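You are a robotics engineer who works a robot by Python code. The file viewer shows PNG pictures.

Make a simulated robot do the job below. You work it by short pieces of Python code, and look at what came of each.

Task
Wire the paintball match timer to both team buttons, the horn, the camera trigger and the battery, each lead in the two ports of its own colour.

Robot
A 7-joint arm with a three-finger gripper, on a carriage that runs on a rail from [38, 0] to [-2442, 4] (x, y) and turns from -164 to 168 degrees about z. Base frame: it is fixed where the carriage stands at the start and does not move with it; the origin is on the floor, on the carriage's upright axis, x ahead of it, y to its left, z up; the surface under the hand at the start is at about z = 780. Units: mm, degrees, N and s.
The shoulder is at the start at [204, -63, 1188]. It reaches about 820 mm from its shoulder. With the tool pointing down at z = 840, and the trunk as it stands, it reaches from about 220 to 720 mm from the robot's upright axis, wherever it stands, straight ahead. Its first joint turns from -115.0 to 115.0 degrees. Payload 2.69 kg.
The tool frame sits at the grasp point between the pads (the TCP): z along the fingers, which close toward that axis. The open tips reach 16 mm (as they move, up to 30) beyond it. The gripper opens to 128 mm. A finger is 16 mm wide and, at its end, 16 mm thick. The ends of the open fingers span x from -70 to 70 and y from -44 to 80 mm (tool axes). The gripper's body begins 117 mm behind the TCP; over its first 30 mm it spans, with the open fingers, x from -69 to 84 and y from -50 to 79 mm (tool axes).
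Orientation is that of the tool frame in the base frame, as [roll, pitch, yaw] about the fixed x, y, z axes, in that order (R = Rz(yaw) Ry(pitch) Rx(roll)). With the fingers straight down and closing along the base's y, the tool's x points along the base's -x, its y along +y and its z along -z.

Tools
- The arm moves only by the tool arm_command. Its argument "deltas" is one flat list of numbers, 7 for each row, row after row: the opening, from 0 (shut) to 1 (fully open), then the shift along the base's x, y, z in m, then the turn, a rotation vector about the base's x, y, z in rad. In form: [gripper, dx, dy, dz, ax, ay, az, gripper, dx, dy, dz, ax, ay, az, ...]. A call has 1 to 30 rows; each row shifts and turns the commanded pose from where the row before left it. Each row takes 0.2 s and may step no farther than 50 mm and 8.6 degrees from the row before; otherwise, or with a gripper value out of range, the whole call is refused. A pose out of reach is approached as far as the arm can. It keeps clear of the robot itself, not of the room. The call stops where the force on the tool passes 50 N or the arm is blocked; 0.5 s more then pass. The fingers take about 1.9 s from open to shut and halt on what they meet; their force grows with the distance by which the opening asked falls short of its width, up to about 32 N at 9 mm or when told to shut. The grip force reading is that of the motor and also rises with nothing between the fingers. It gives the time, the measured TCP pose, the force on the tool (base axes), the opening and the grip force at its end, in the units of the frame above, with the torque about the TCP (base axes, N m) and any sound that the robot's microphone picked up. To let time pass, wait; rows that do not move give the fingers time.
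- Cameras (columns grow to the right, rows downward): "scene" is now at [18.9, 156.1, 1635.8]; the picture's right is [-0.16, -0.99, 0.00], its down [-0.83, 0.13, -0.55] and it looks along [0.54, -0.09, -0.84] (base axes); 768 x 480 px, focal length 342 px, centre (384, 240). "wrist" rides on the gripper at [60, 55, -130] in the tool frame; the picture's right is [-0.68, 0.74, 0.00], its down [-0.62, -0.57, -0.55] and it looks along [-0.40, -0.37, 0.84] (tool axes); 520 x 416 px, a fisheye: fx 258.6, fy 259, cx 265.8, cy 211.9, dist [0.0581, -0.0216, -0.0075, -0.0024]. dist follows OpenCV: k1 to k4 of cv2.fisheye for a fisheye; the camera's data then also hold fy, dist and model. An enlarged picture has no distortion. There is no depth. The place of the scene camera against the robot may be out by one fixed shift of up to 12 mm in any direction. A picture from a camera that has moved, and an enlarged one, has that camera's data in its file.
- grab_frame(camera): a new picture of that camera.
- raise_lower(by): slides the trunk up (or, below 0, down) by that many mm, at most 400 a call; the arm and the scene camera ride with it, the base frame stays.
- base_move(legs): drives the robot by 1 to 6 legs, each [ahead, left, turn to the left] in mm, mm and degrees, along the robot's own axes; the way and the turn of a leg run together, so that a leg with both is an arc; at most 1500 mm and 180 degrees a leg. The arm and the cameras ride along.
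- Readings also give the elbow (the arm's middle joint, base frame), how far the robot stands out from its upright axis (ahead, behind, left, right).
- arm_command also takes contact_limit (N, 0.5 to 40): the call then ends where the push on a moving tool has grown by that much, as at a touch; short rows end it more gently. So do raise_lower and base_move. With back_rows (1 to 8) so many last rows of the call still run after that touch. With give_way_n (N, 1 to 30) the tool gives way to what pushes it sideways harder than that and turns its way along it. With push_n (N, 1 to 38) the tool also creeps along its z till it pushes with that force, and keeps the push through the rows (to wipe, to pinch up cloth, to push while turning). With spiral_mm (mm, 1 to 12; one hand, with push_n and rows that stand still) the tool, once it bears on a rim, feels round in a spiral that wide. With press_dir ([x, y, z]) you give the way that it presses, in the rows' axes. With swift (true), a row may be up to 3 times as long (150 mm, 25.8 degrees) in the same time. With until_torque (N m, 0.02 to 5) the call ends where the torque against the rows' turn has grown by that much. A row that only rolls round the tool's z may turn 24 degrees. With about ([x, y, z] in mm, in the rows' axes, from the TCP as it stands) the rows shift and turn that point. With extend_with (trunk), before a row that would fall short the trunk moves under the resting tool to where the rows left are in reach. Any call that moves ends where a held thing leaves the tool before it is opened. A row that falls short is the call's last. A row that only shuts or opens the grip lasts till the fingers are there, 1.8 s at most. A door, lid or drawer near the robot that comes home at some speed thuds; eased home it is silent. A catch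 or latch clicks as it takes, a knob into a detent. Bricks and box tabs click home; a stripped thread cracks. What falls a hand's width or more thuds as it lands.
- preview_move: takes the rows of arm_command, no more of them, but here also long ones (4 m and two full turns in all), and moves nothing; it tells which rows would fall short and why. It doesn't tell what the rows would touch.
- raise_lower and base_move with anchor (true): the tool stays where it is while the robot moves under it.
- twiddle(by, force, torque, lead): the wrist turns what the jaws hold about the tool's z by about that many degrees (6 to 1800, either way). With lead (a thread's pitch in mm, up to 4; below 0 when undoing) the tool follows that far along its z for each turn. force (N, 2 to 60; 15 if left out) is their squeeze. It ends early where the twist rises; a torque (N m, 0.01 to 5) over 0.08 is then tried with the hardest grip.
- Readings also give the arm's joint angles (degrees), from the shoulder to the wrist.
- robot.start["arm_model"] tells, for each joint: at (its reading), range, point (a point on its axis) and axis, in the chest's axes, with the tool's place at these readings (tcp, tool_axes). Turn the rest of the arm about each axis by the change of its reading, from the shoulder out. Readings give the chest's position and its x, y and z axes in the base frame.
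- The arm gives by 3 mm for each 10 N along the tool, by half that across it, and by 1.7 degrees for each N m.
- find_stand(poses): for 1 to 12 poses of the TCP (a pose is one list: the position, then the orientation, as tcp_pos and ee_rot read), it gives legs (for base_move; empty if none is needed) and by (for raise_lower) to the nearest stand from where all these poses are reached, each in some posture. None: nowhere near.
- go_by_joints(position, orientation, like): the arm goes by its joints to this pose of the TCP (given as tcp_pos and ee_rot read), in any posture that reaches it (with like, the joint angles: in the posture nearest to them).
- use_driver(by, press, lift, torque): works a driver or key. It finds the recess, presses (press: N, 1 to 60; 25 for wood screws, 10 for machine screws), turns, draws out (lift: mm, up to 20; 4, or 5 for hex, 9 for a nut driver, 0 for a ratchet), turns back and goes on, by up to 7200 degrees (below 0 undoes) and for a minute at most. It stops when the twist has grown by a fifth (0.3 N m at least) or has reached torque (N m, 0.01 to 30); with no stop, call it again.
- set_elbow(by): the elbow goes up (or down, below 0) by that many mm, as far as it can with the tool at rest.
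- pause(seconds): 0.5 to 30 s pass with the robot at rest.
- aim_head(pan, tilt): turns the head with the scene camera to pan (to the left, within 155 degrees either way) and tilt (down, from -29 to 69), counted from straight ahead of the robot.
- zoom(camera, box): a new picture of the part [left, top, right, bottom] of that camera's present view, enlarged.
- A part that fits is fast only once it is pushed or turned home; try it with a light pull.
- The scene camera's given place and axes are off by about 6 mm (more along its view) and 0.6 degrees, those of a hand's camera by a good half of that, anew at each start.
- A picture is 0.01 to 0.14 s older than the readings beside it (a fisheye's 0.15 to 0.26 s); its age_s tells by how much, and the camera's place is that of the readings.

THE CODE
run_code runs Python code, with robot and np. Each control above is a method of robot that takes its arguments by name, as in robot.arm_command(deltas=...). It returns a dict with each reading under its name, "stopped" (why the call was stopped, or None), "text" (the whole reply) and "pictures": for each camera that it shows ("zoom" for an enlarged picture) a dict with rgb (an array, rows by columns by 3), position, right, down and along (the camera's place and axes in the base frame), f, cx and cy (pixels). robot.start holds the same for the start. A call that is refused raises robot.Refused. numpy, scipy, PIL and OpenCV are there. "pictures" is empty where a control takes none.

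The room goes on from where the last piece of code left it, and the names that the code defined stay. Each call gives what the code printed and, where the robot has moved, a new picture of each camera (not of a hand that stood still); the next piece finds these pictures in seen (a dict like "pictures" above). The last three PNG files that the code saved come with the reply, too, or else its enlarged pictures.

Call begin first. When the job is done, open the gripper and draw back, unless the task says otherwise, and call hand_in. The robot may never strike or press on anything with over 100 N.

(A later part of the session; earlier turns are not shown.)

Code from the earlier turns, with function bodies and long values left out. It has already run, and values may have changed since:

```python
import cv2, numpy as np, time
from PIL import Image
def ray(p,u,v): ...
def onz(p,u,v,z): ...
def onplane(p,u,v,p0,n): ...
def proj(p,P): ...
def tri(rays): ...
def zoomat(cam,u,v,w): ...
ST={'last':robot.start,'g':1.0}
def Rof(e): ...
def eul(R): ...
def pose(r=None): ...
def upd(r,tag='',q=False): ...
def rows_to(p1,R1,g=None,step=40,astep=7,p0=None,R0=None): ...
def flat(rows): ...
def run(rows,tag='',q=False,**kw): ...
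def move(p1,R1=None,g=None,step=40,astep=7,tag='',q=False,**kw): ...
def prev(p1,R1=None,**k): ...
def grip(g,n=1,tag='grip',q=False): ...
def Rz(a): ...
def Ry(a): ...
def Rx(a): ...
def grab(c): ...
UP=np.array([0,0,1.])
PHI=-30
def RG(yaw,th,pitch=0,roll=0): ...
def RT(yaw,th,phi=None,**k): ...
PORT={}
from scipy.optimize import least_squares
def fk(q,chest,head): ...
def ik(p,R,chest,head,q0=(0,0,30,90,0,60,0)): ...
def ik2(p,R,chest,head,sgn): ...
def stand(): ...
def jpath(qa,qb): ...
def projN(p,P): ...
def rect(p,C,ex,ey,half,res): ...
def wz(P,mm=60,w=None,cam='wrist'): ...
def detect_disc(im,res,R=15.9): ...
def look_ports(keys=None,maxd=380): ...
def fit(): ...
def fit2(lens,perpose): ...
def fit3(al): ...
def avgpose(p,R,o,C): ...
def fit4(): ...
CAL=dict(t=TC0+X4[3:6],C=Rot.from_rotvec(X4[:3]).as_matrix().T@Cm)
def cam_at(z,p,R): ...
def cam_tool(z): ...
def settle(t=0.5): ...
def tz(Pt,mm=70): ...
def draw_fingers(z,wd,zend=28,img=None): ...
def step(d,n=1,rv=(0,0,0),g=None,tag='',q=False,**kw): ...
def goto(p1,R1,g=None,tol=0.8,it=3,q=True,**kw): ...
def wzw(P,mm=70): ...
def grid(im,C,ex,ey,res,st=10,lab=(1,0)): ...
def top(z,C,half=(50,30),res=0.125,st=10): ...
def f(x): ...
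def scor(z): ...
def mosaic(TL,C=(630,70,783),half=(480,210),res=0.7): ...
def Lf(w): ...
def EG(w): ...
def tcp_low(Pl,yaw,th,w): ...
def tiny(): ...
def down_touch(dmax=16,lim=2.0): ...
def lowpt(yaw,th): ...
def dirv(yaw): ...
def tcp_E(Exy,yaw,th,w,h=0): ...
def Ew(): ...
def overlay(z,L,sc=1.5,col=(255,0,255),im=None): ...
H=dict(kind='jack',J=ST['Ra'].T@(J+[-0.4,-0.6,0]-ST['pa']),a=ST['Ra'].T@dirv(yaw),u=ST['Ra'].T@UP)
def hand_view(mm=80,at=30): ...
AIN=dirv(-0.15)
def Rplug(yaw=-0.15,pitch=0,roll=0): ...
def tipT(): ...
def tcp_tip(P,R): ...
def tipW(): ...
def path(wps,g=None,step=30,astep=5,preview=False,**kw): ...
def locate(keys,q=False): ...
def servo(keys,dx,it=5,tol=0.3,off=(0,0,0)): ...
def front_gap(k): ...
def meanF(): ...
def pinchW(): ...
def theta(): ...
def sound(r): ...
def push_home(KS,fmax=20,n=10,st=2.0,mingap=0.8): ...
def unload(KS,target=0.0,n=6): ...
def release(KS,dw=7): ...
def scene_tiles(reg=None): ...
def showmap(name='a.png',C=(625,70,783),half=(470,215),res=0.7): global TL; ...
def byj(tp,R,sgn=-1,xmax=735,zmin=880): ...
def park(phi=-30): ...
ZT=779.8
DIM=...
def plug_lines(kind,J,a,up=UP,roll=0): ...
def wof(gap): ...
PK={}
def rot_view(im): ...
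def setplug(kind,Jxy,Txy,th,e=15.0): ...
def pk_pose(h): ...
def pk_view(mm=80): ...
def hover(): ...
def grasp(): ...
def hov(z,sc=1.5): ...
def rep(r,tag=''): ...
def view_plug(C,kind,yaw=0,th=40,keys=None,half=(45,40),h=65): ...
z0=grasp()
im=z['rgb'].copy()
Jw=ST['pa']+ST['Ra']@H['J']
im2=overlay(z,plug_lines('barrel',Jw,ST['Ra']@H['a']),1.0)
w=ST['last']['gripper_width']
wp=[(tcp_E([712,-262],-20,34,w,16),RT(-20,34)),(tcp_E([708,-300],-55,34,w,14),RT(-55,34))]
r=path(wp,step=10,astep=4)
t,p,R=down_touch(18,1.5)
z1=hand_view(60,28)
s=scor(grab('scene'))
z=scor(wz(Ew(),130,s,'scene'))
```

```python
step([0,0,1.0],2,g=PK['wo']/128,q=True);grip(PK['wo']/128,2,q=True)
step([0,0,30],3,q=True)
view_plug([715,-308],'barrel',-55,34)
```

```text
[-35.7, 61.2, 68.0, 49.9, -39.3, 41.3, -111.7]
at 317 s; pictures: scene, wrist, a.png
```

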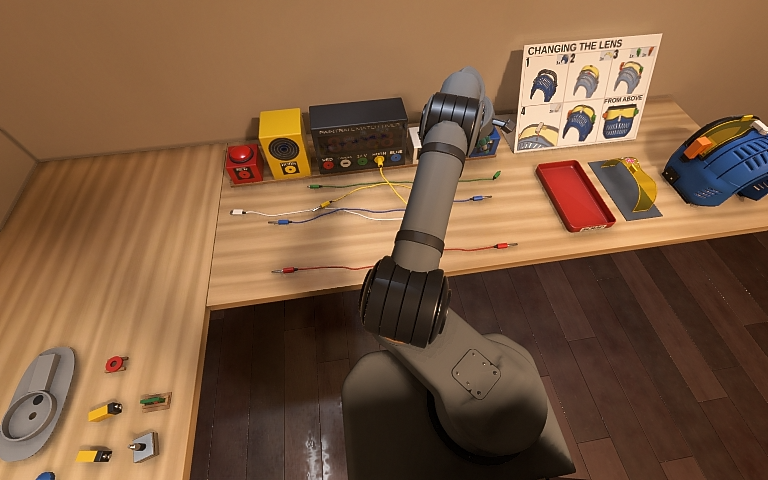

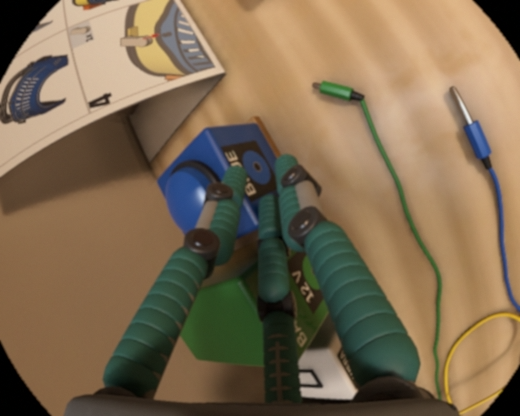

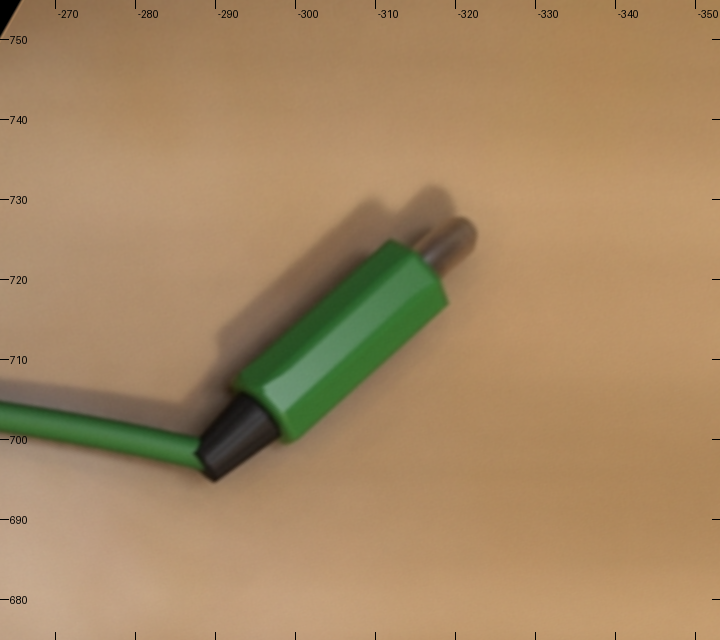

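```python
print(ST['pa'],Ew(),meanF(),front_gap('Dblue'))
step([-40,-10,0],2,q=True);settle();print(meanF())
def view_plug(C,kind,yaw=0,th=40,keys=None,half=(45,40),h=65):
    R=RT(yaw,th);side=-1 if PHI==-30 else 1
    cam=np.r_[C[0],C[1],0]-dirv(yaw)*70+np.cross(UP,dirv(yaw))*side*5
    p=cam-R@CAL['t'];p[2]=tcp_low([0,0,ZT+h],yaw,th,ST['last']['gripper_width'])[2];p[0]=min(p[0],715)
    goto(p,R,it=0)
    if keys: locate(keys,q=True)
    else: settle()
    Cc=[C[0],C[1],ZT+DIM[kind]['h']];z=wzw(Cc,115);ST['pz']=z
    Image.fromarray(top(z,Cc,half,0.125)).save('a.png');print(ST['last']['joint angles'])
setplug('barrel',[696.5,-288.7],[726.8,-322.3],36,15.0)
hover()
z0=grasp()
step([0,0,4],4,q=True);settle(1.5);print(ST['last']['gripper_width'])
z1=hand_view(60,28);Image.fromarray(np.hstack([hov(z0),hov(z1)])).save('a.png')
```

```text
[ 763.12 -252.64  876.64] [ 767.43 -259.13  846.58] [-4.83  0.36 -4.05] -2.25814882591094
[ 0.51 -0.17  0.39]
len 45.244336662172415 yaw -47.95631065750372 J [ 696.41 -288.61  785.3 ]
at [ 699.31 -290.83  831.96] err [-0.15  1.16 -0.2 ] [-0.1   0.15  0.24]
[-45.1, 81.4, 67.7, 64.8, -33.7, 15.9, -115.2]
touch True [ 707.13 -300.44  784.5 ]
pre [-0.61  0.11  3.59] 16.7
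closed w 14.8 F [0.18 0.54 2.37] E along/left/z 16.851171854012613 -1.3018462727921414 4.531991145545021
14.8
at 336 s; pictures: scene, wrist, a.png
```

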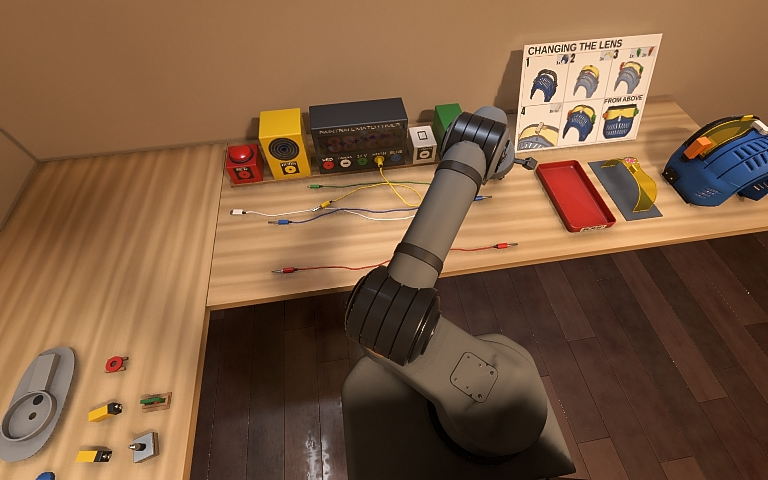

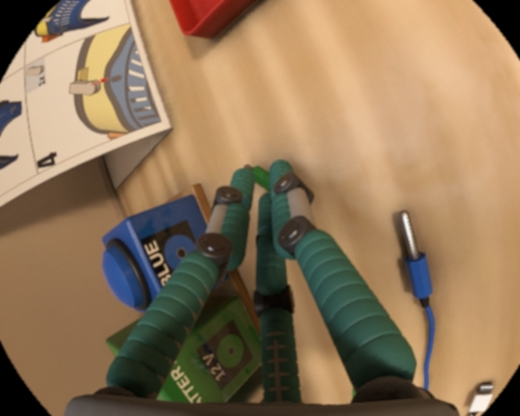

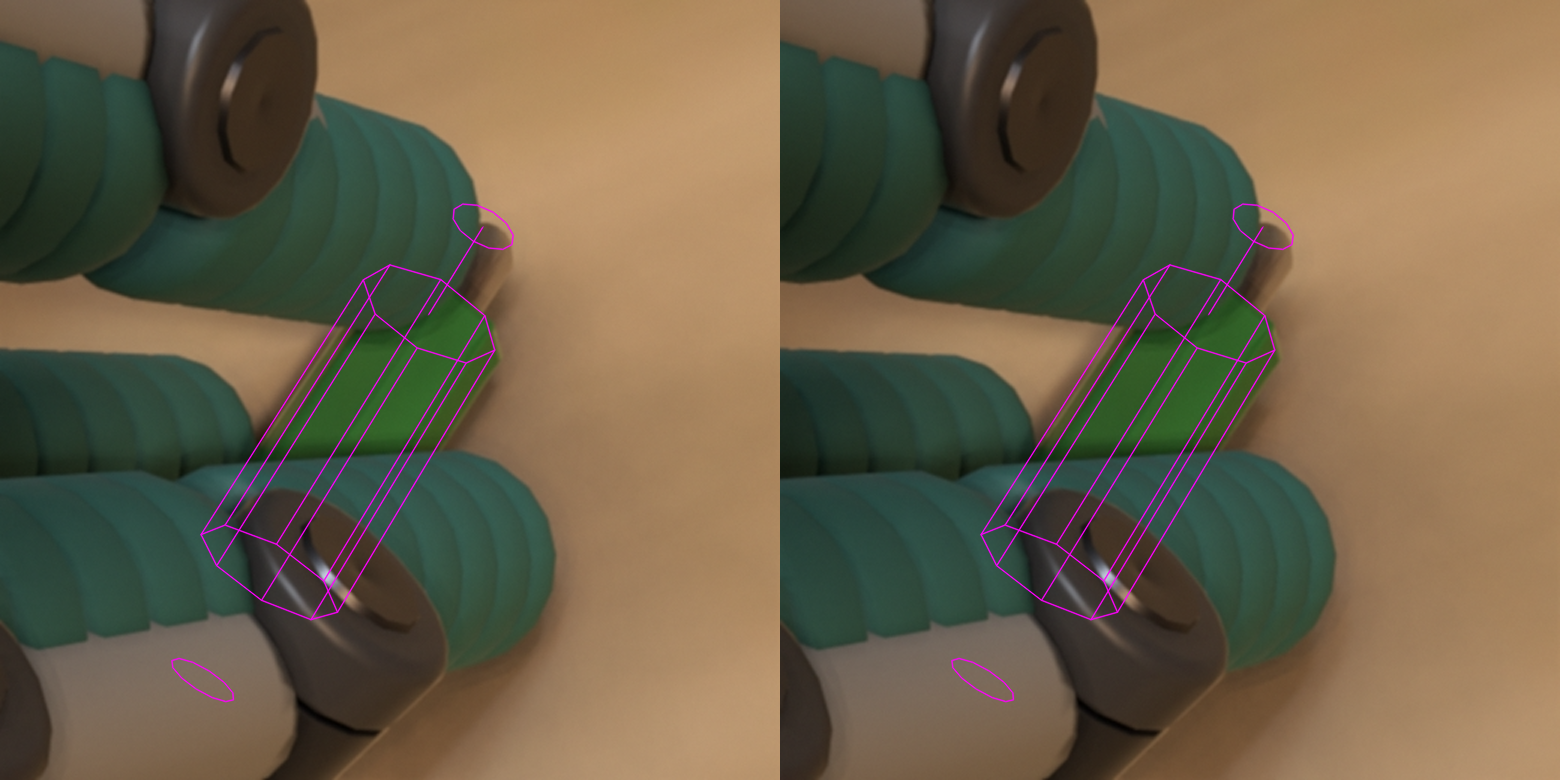

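```python
def regrasp(back):
    down_touch(8,1.5)
    w1=PK['w0']+3.5;step([0,0,1.6],2,g=w1/128,q=True);grip(w1/128,1,q=True);settle()
    a=dirv(PK['yaw']);J=PK['J']
    step(-a*back,2,q=True);settle();print('E along',(Ew()-J)@a)
def close_only():
    r=step([0,0,-4],4,contact_limit=2,q=True);settle()
    step([0,0,-1.2],1,q=True);settle();print('pre',meanF(),ST['last']['gripper_width'])
    grip(0.0,3,q=True);settle()
    a=dirv(PK['yaw']);E=Ew()-PK['J'];print('closed w',ST['last']['gripper_width'],'F',meanF(),'E along/left/z',E@a,E@np.cross(UP,a),Ew()[2]-ZT)
    G=ST['Ra']@Rz(PHI-90);aw=np.cross(G[:,0],UP);aw/=np.linalg.norm(aw);Jw=Ew()-aw*(E@a);Jw[2]=Ew()[2]-8*np.sin(np.radians(PK['th']))+DIM[PK['kind']]['h']
    H.update(kind=PK['kind'],J=ST['Ra'].T@(Jw-ST['pa']),a=ST['Ra'].T@aw,u=ST['Ra'].T@UP)
    return hand_view(60,28)
regrasp(2.8)
z0=close_only()
step([0,0,4],4,q=True);settle(1.5);print(ST['last']['gripper_width'])
z1=hand_view(60,28);Image.fromarray(np.hstack([hov(z0),hov(z1)])).save('a.png')
```

```text
E along 12.6055916067808
pre [ 0.01 -0.16  1.64] 18.3
closed w 14.8 F [-0.1  -0.16  0.33] E along/left/z 13.296212664133988 -1.292069959541542 4.401968511171276
14.8
at 348 s; pictures: scene, wrist, a.png
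```

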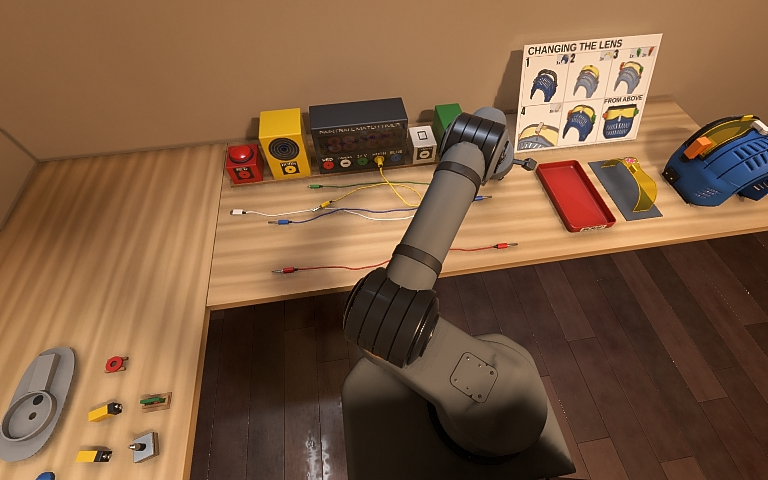

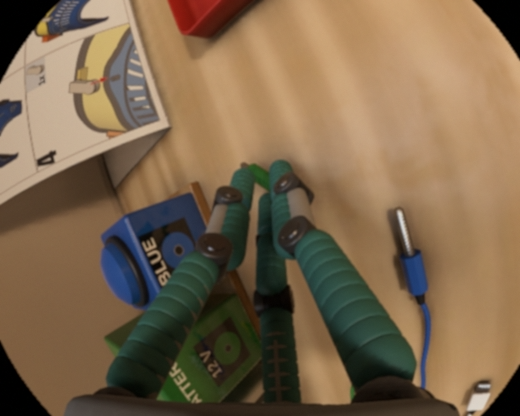

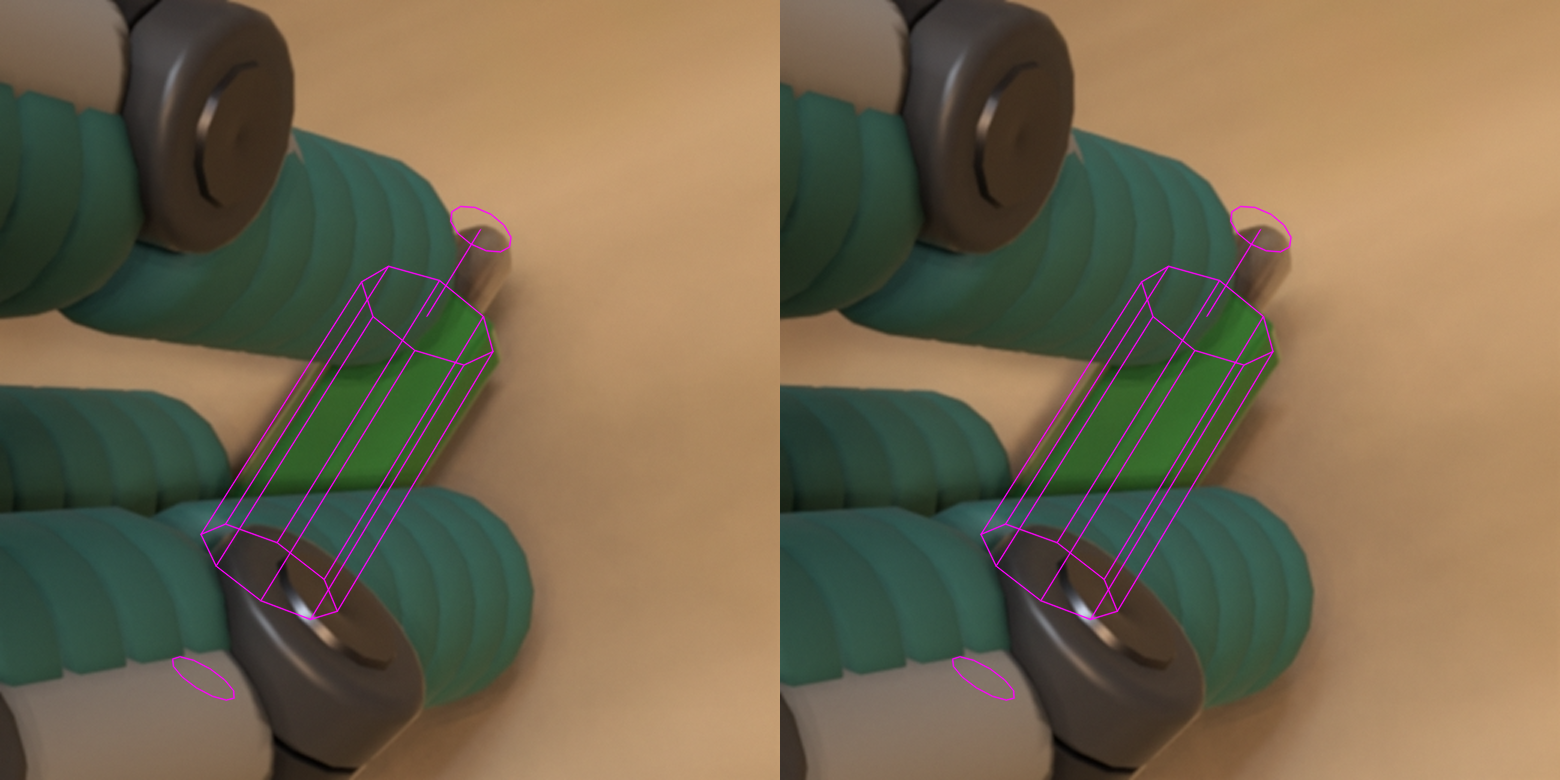

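```python
def unrot(u,v,sc=1.5):
    n=520*sc
    return ((v+0.5)/sc,(n-u-0.5)/sc) if PHI==-30 else ((u+0.5)/sc,(v+0.5)/sc)
def fit_tip(z,u,v,back):
    px=np.array(unrot(u,v));Ln=36+DIM[H['kind']]['pin']-back
    s=least_squares(lambda x:proj(z,H['J']+H['a']*(Ln+x[0])+H['u']*x[1])-px,[0,0]);print('da,du',s.x)
    H['J']=H['J']+H['a']*s.x[0]+H['u']*s.x[1]
fit_tip(z1,483,253,2.75)
step([0,0,12],4,q=True);settle(1);z2=hand_view(60,28);print(ST['last']['gripper_width'])
Image.fromarray(hov(z2)).save('a.png')
k='Dgreen';KS=['Dgreen','Dwhite','Dblue']
wp=[(tcp_tip([735,-290,815],Rplug(-35)),Rplug(-35)),(tcp_tip([755,-215,832],Rplug(-5)),Rplug(-5)),(tcp_tip(PORT[k]-22*AIN,Rplug()),Rplug())]
path(wp,preview=True)
```

```text
da,du [ 2.31 -2.59]
14.8
10 every row is in reach
at 350 s; pictures: scene, wrist, a.png
```

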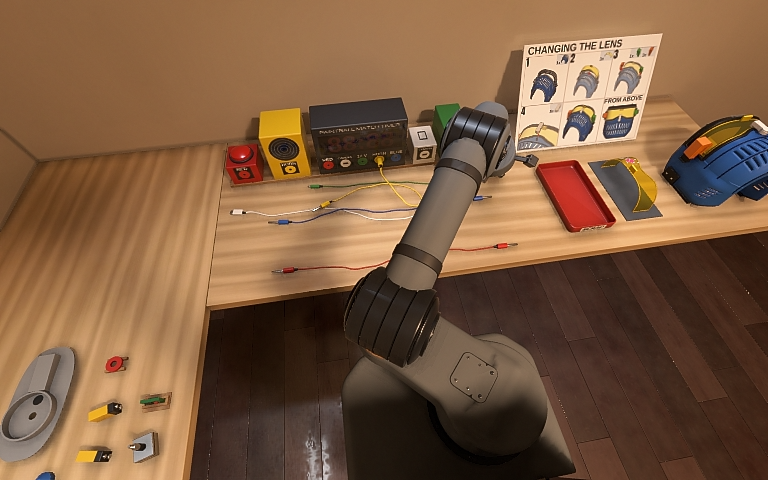

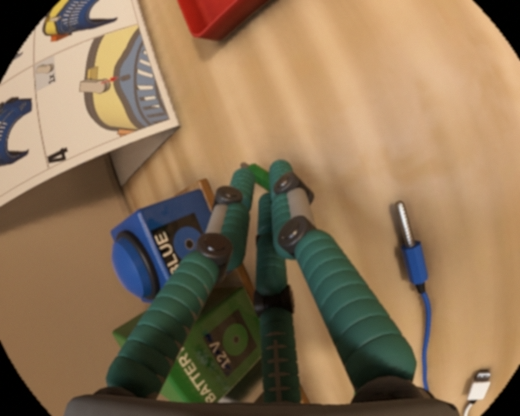

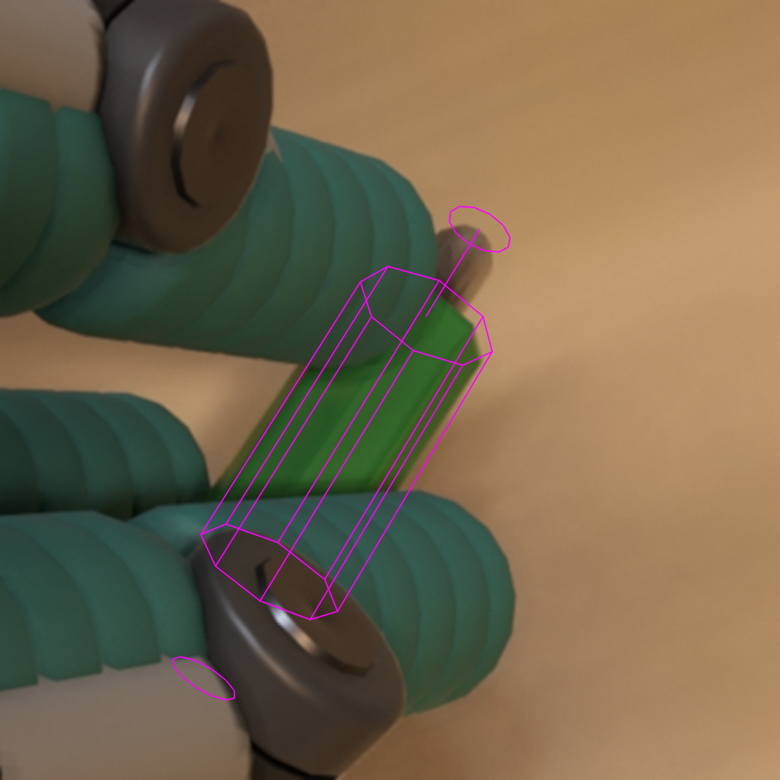

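```python
H['J']=H['J']-H['a']*2.31+H['u']*2.59-H['u']*0.9-np.cross(H['u'],H['a'])*0.4+H['a']*0.3
wp=[(tcp_tip([735,-290,815],Rplug(-35)),Rplug(-35)),(tcp_tip([750,-215,832],Rplug(-5)),Rplug(-5)),(tcp_tip(PORT[k]-30*AIN,Rplug()),Rplug())]
r=path(wp,step=15,astep=4);print(r['joint angles'],r['elbow'])
r=upd(robot.set_elbow(by=80));print(r['joint angles'],r['elbow'],r['text'].split('\n')[-1])
```

```text
p [716.9, -182.4, 856.4] F [0.1, 0.5, 0.5] w 14.8 stop None []
[-0.8, 32.4, 46.3, 111.5, -57.4, -23.3, -108.4] [448.7, -115.0, 1285.5]
 p [715.6, -184.0, 857.6] F [0.3, -0.3, 0.2] w 14.8 stop None []
[8.0, 20.2, 45.3, 114.5, -47.4, -23.3, -115.5] [453.8, -128.6, 1289.1] head pan, tilt: [-9.1, 56.9]
at 354 s; pictures: scene, wrist
```

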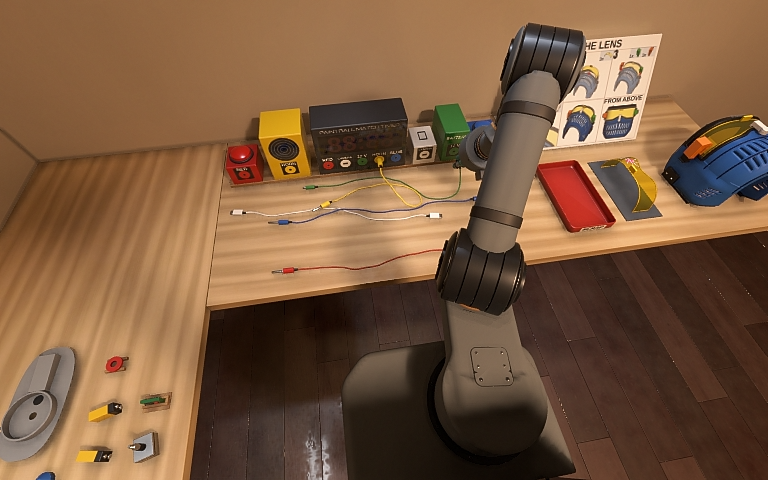

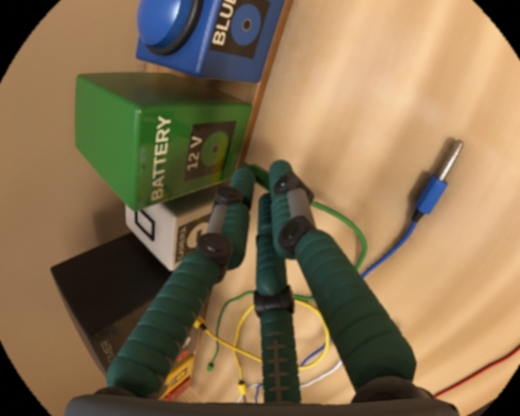

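```python
def scene_local(keys):
    s=scor(grab('scene'));obs=[]
    for k_ in keys:
        z=scor(wz(PORT[k_],130,s,'scene'))
        im=rect(z,PORT[k_],[0,-1,0],[0,0,-1],22,0.2);c,rad,q=detect_disc(im,0.2,15.05)
        if q>0.55 and np.linalg.norm(c)<4:
            d=PORT[k_]+[0,-c[0],-c[1]]-z['position'];obs.append((k_,d/np.linalg.norm(d),round(q,2)))
    if not obs: return s,np.zeros(3)
    x=least_squares(lambda x:np.r_[np.concatenate([np.cross(PORT[k_]-s['position']-x,d) for k_,d,_ in obs])/0.1,x/2],np.zeros(3)).x
    print('scene fix',x,[(o[0],o[2]) for o in obs]);return s,x
def two_views(KS,skeys,mm=60):
    at=36
    zw=hand_view(mm,at);s,x=scene_local(skeys)
    Jw=ST['pa']+ST['Ra']@H['J'];aw=ST['Ra']@H['a'];uw=ST['Ra']@H['u']
    z=scor(wz(Jw+at*aw,130,s,'scene'));z['position']=z['position']+x
    c=proj(z,Jw+at*aw);im=overlay(z,plug_lines(H['kind'],Jw,aw,uw),3.0);raw=cv2.resize(z['rgb'],None,fx=3,fy=3,interpolation=cv2.INTER_CUBIC)
    l=int(np.clip(c[0]*3-195,0,im.shape[1]-390));t=int(np.clip(c[1]*3-195,0,im.shape[0]-390))
    Image.fromarray(np.hstack([hov(zw),np.vstack([raw[t:t+390,l:l+390],im[t:t+390,l:l+390]])])).save('a.png');ST['zw']=zw;ST['zs']=z;ST['zs_off']=(l,t)
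goto(tcp_tip(PORT[k]-18*AIN,Rplug()),Rplug(),it=1)
servo(KS,-6,3,tol=0.5);two_views(KS,['Dwhite','Tblue','Dgreen'])
```

```text
err [12.23 -0.09  0.06] [0.3, 0.4, 0.2]
  err [ 0.04 -0.07 -0.44] [-0.1, 1.0, -0.2]
axis [57.3  -0.39  0.13]
scene fix [-0.4   0.03  0.17] [('Dwhite', 1.0), ('Tblue', 1.0), ('Dgreen', 0.63)]
at 358 s; pictures: scene, wrist, a.png
```

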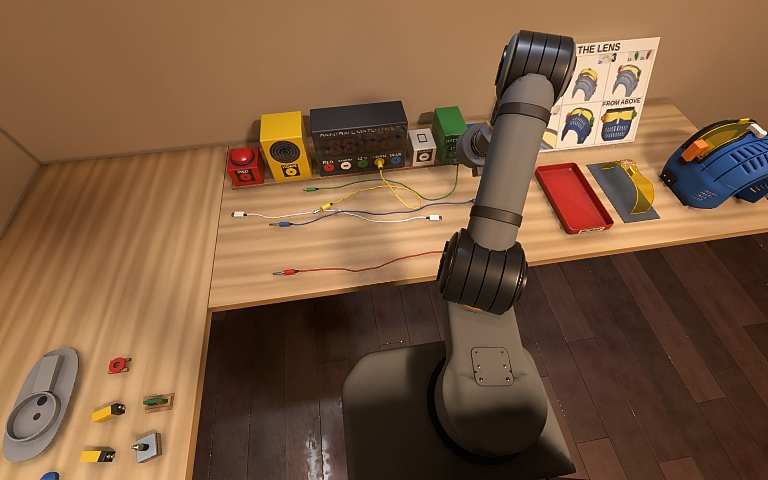

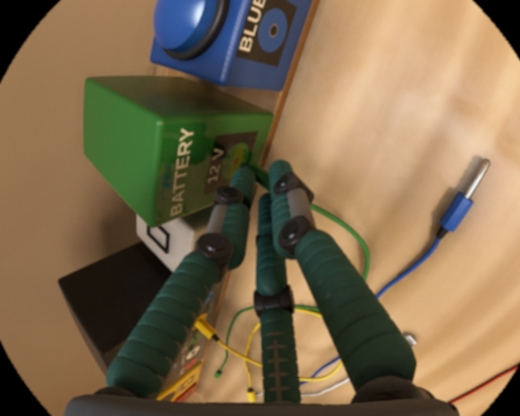

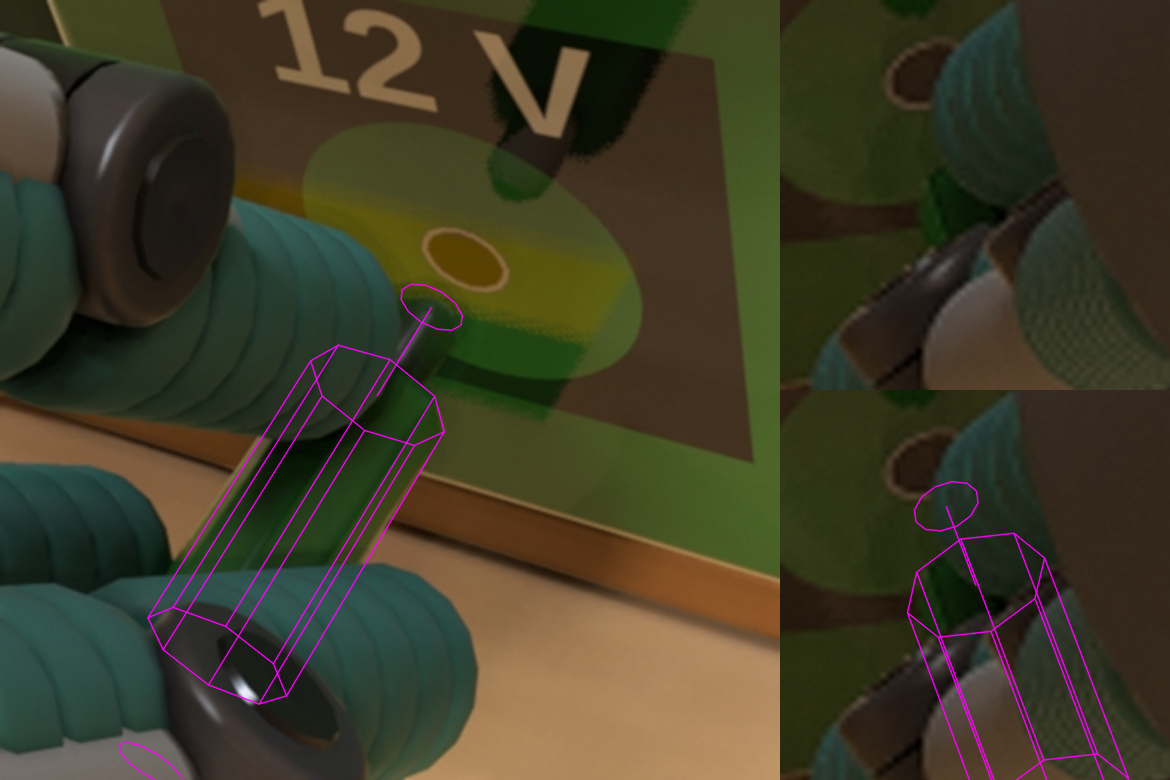

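```python
def shiftH(right=0,up=0,fwd=0): H['J']=H['J']+H['u']*up-np.cross(H['u'],H['a'])*right+H['a']*fwd
shiftH(0.45,0.9,-0.7)
servo(KS,-2.0,5,tol=0.4);print(front_gap(k))
r=step(AIN*6.5,7,contact_limit=4,q=True);print(r['stopped'],sound(r))
locate(KS);print(meanF(),ST['last']['ft_torque'],front_gap(k))
two_views(KS,['Dwhite','Tblue'])
```

```text
err [ 4.89  0.31 -1.16] [-0.4, -0.7, -0.2]
  err [ 0.41  0.22 -0.29] [0.0, -0.4, 0.0]
axis [57.3  -0.38  0.13]
9.42926121689836
None []
loc [ 0.9  -0.34  0.02] [('Dgreen', 0.65, 15.15), ('Dblue', 1.0, 15.22)] tip-port [ 2.12 -0.34  0.06]
[-3.82  0.16  0.13] [-0.02, 0.1, 0.03] 4.810816138282528
scene fix [-0.07 -0.07 -0.08] [('Dwhite', 0.98), ('Tblue', 1.0)]
at 362 s; pictures: scene, wrist, a.png
```

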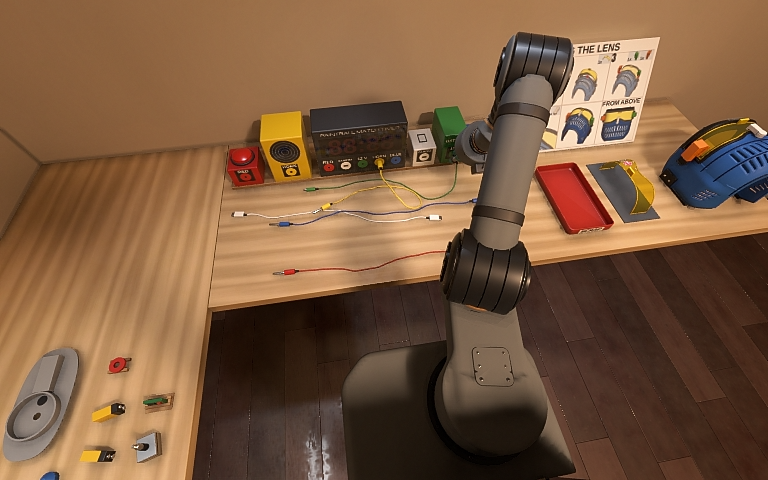

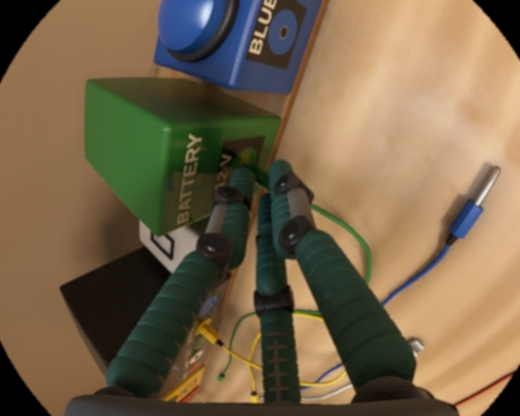

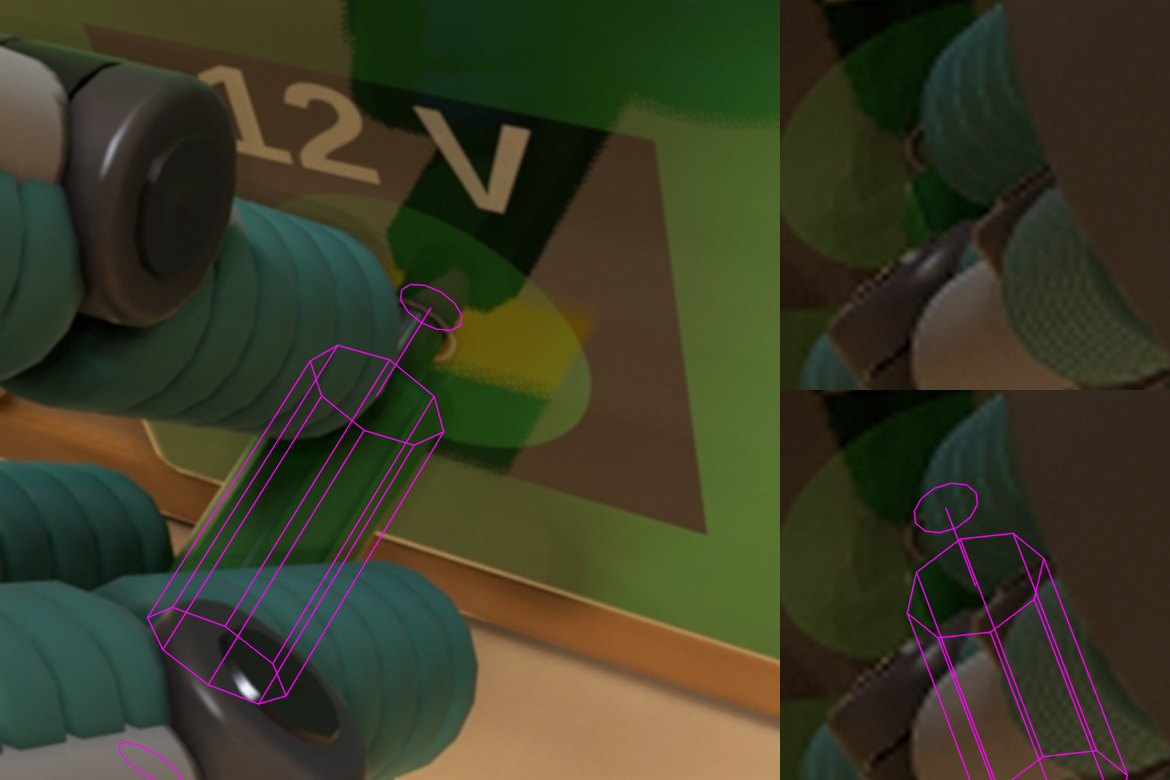

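```python
push_home(KS,15,n=10,st=1.6,mingap=1.0)
locate(KS);two_views(KS,['Dwhite','Tblue'])
```

```text
pinch [-29.78   0.59   0.37] F [-5.16  0.59  0.5 ] T [0.01, 0.13, 0.03] gap 3.7 w 14.8 [] []
pinch [-29.13   0.63   0.34] F [-6.57  0.42  0.97] T [0.03, 0.11, 0.06] gap 3.1 w 14.8 [] []
pinch [-28.2    0.59  -0.14] F [-7.98  0.67  0.35] T [0.05, 0.22, 0.04] gap 2.1 w 14.8 [] []
pinch [-27.94   0.71   0.3 ] F [-10.88  -0.25   1.8 ] T [-0.03, 0.19, 0.03] gap 1.8 w 14.8 [] []
pinch [-27.23   0.59   0.14] F [-11.94   0.74   0.2 ] T [0.06, 0.27, 0.03] gap 1.0 w 14.8 [] []
pinch [-25.12   0.66   1.07] F [-10.55   0.45   0.24] T [0.02, 0.28, -0.01] gap -1.3 w 15.2 ['heard: snap'] []
loc [0.26 0.5  0.1 ] [('Dblue', 1.0, 15.16)] tip-port [ 7.91 -0.47  0.  ]
scene fix [-0.01 -0.07 -0.21] [('Dwhite', 1.0), ('Tblue', 1.0)]
at 369 s; pictures: scene, wrist, a.png
```

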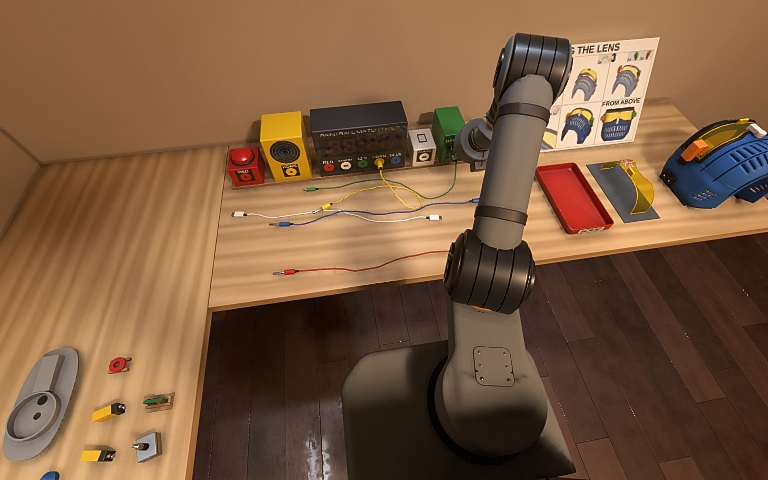

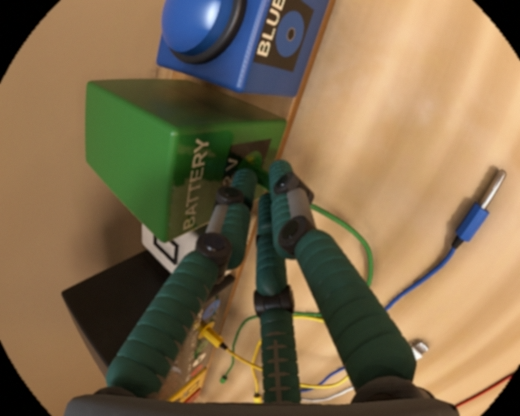

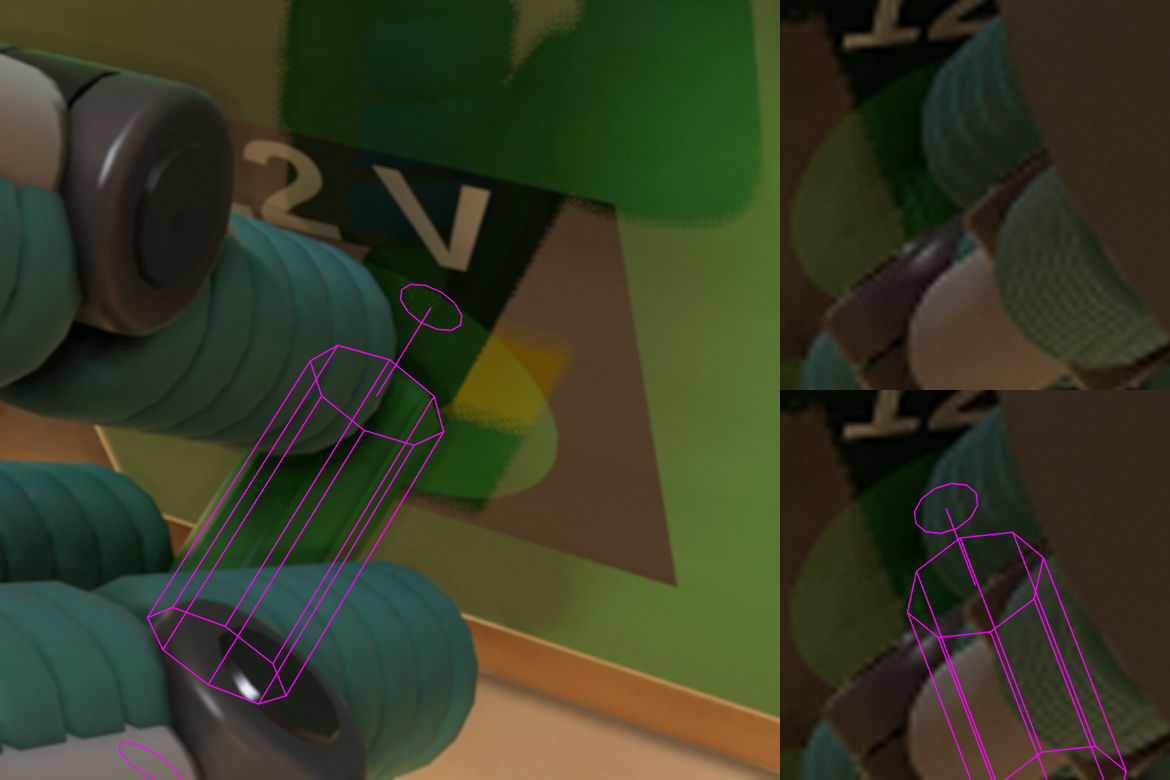

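```python
def pivot(KS,n=3,da=6,fx=-4):
    k=KS[0]
    for i in range(n):
        ab=pinchW()-ST['pa'];F=meanF()
        r=step(np.clip([(F[0]-fx)*0.3,F[1]*0.2,(F[2]+2)*0.2],-0.8,0.8),4,rv=(0,-da,0),about=ab.tolist(),q=True)
        locate(KS,q=True);print('piv',pinchW()-PORT[k],round(theta(),1),meanF(),ST['last']['ft_torque'],round(front_gap(k),1),ST['last']['gripper_width'],sound(r))
        if np.linalg.norm(meanF())>12 or r['stopped']: break
unload(KS,-4);pivot(KS,3,5.5)
push_home(KS,17,n=8,st=2.0,mingap=0.3)
z=wzw(PORT[k]-10*AIN,60)
Image.fromarray(rot_view(overlay(z,plug_lines('barrel',PORT[k]-AIN*36,AIN)))).save('a.png')
```

```text
unl [-25.08   0.63   0.76] [-5.68 -0.25 -0.69]
  unl [-25.1    0.64   0.75] [-5.43 -0.06 -1.08]
  unl [-25.01   0.6    0.67] [-6.17  0.27  0.64]
  unl [-25.19   0.63   0.78] [-4.6  -0.36  0.12]
piv [-24.96   0.49   0.77] 41.4 [-2.38 -1.75 -2.05] [-0.01, 0.14, -0.05] 0.8 14.6 []
piv [-24.01   0.31   0.16] 47.0 [-3.33  0.17 -2.25] [0.03, 0.15, 0.0] 1.8 14.6 []
piv [-24.37   0.18   0.52] 52.1 [-5.08 -0.43 -2.3 ] [-0.02, 0.2, -0.03] 4.2 14.6 []
pinch [-24.3    0.11   0.56] F [-8.42 -0.17  0.04] T [0.02, 0.17, -0.03] gap 4.1 w 14.6 [] []
pinch [-23.69   0.13   0.41] F [-9.2   0.67  0.08] T [0.0, 0.22, 0.03] gap 3.6 w 14.6 [] []
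pinch [-23.66   0.16   0.52] F [-13.8   -0.15   1.13] T [-0.01, 0.29, 0.0] gap 3.5 w 14.6 [] []
pinch [-23.49   0.2    0.53] F [-15.6    0.62   1.11] T [-0.02, 0.35, 0.01] gap 3.3 w 14.6 [] []
pinch [-23.72   0.22   0.95] F [-19.96   0.41   1.75] T [0.0, 0.37, 0.05] gap 3.4 w 14.6 [] []
at 383 s; pictures: scene, wrist, a.png
```

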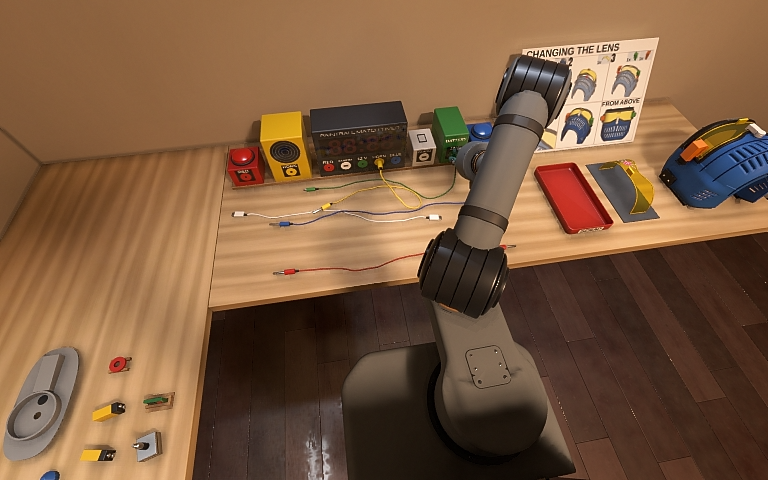

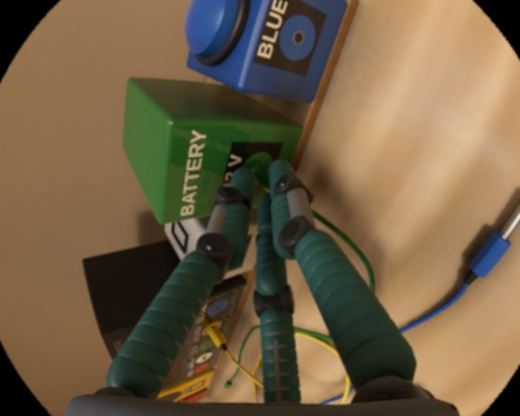

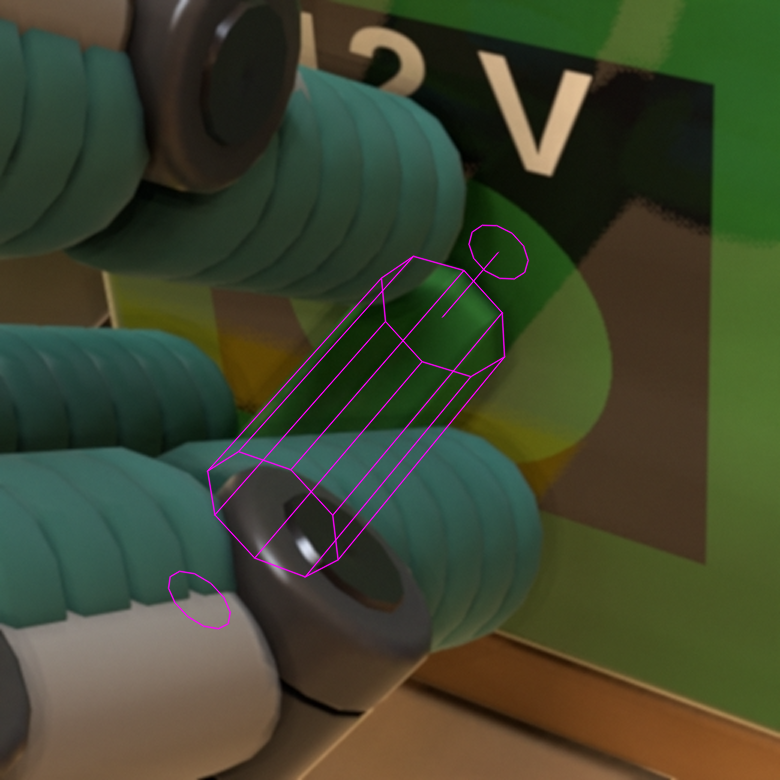

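```python
unload(KS,2.0);unload(KS,0);release(KS)
park();showmap()
```

```text
unl [-23.89   0.25   1.07] [-10.16  -0.46  -1.19]
  unl [-23.59   0.12   0.9 ] [-1.04 -0.27 -3.31]
  unl [-23.5    0.07   0.67] [ 1.26 -0.08 -1.35]
  unl [-23.33   0.11   0.68] [ 2.8  -0.71  0.16]
  unl [-23.39   0.1    0.76] [-2.06 -0.07  0.3 ]
  unl [-23.42   0.09   0.6 ] [-0.46 -0.01 -0.67]
open [ 0.09  0.45 -0.44] 1.0
byj [ 51.   0.  36. 109. -85. -39. -85.] 0.0 min [ 620.   -400.04  970.  ] max [ 623.1  -396.55  970.25]
[47.7, 4.4, 35.2, 108.7, -86.3, -39.8, -84.3] [620.5, -401.0, 970.5]
at 396 s; pictures: scene, wrist, a.png
```

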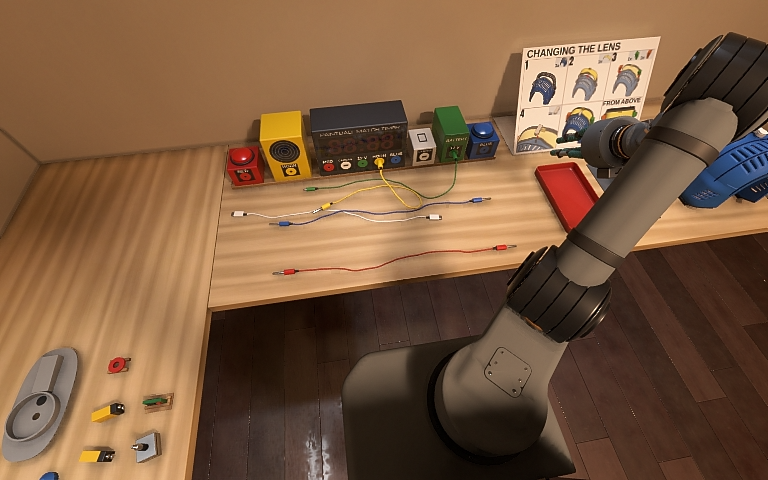

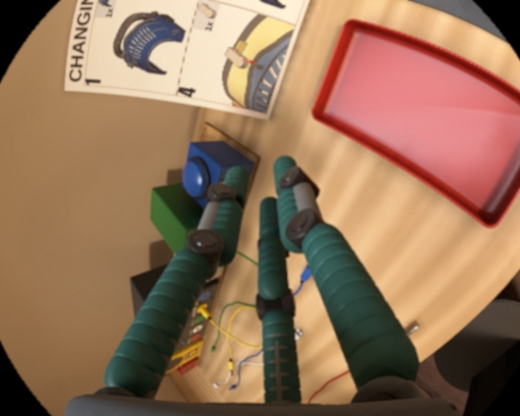

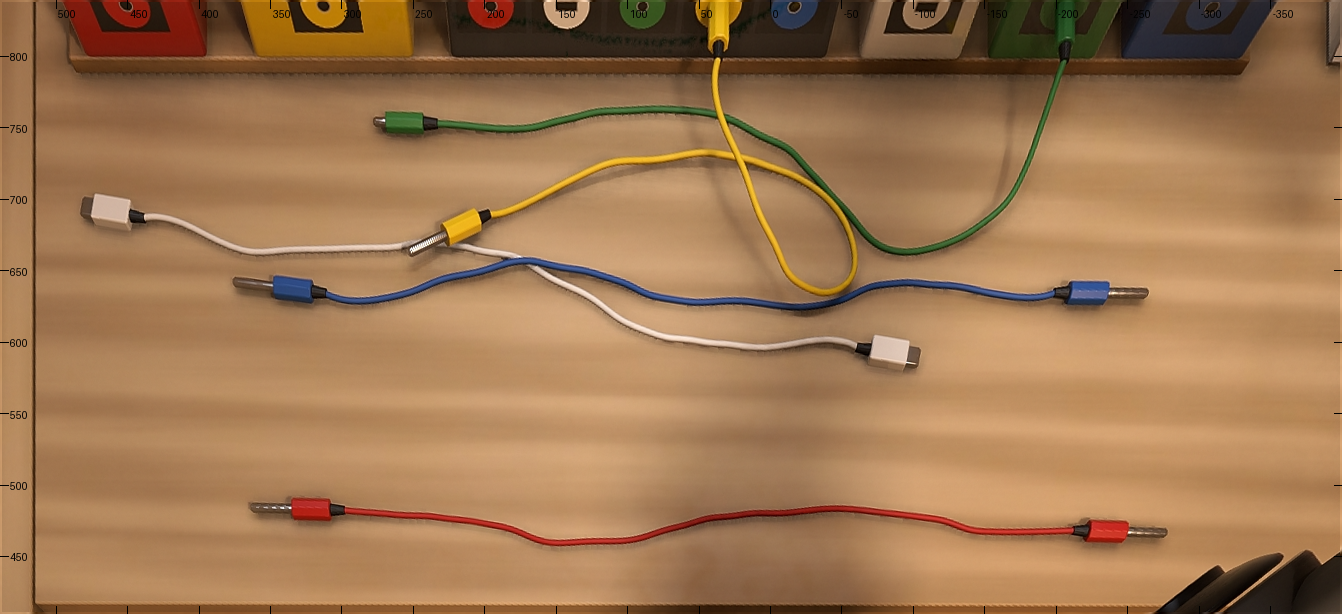

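```python
s=scor(grab('scene'))
for n,(u,v) in dict(timerL=(312,133),timerR=(407,124),horn=(262,141),batt=(441,135),cam=(413,146),blue=(473,141),red=(229,167)).items(): print(n,onplane(s,u,v,[788,0,0],np.array([1.,0,0])))
def hand_pts(p,R,w):
    rho=w/2+8;S=[]
    for a in (90,-30,210):
        e=np.array([np.cos(np.radians(a)),np.sin(np.radians(a)),0])
        S+=[(e*rho+[0,0,22],8),(e*rho+[0,0,8],8),(e*(rho+10)+[0,0,-5],13),(e*(rho+10)+[0,0,-45],13)]
    S+=[([0,0,-135],56),([0,0,-160],56),([0,0,-210],45),([0,0,-280],55),([60,55,-135],24),([-55,38,-155],30)]
    return np.array([p+R@np.array(c,float) for c,_ in S]),np.array([r for _,r in S])
def clear(p,R,w=None):
    "least gap from the hand to the row of boxes (taken as one block up to z=965)"
    C,rad=hand_pts(np.array(p,float),R,ST['last']['gripper_width'] if w is None else w)
    d=np.linalg.norm(np.c_[np.maximum(787-C[:,0],0),np.maximum(C[:,2]-965,0)],axis=1)-rad
    return round(float(d.min()),1),int(d.argmin())
def rake(P0,P1,yaw=0,th=40,wq=4.0,h0=60):
    R=RT(yaw,th);print('clear',clear(tcp_low([*P0,ZT],yaw,th,wq),R,wq))
    move(tcp_low([P0[0]-10,P0[1],ZT+h0],yaw,th,wq),R,g=wq/128,q=True)
    goto(tcp_low([*P0,ZT+10],yaw,th,wq),R,tol=1.2,it=2)
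    t,p,_=down_touch(14);print('touch',t,lowpt(yaw,th))
    d=np.r_[np.array(P1,float)-P0,0];n=int(np.linalg.norm(d)/5)+1
    step(d,n,q=True,contact_limit=10);settle();print('end',lowpt(yaw,th),meanF())
    step(-d/np.linalg.norm(d)*8+[0,0,2],1,q=True);step([0,0,h0],3,q=True)
move([640,100,960],RT(0,45),q=True)
rake([668,172],[590,178]);print(ST['last']['joint angles'])
```

```text
timerL [788.   220.36 958.05]
timerR [788.   -33.05 955.  ]
horn [788.   351.39 949.31]
batt [ 788.   -134.24  904.83]
cam [788.   -55.32 875.63]
blue [ 788.   -236.4   869.32]
red [788.   463.23 873.36]
clear (96.6, 4)
touch True [667.46 171.78 780.17]
end [589.68 179.91 779.83] [ 1.99 -0.1   3.41]
[-73.2, 67.3, 41.5, 133.8, 17.3, -41.0, -140.4]
at 413 s; pictures: scene, wrist
```

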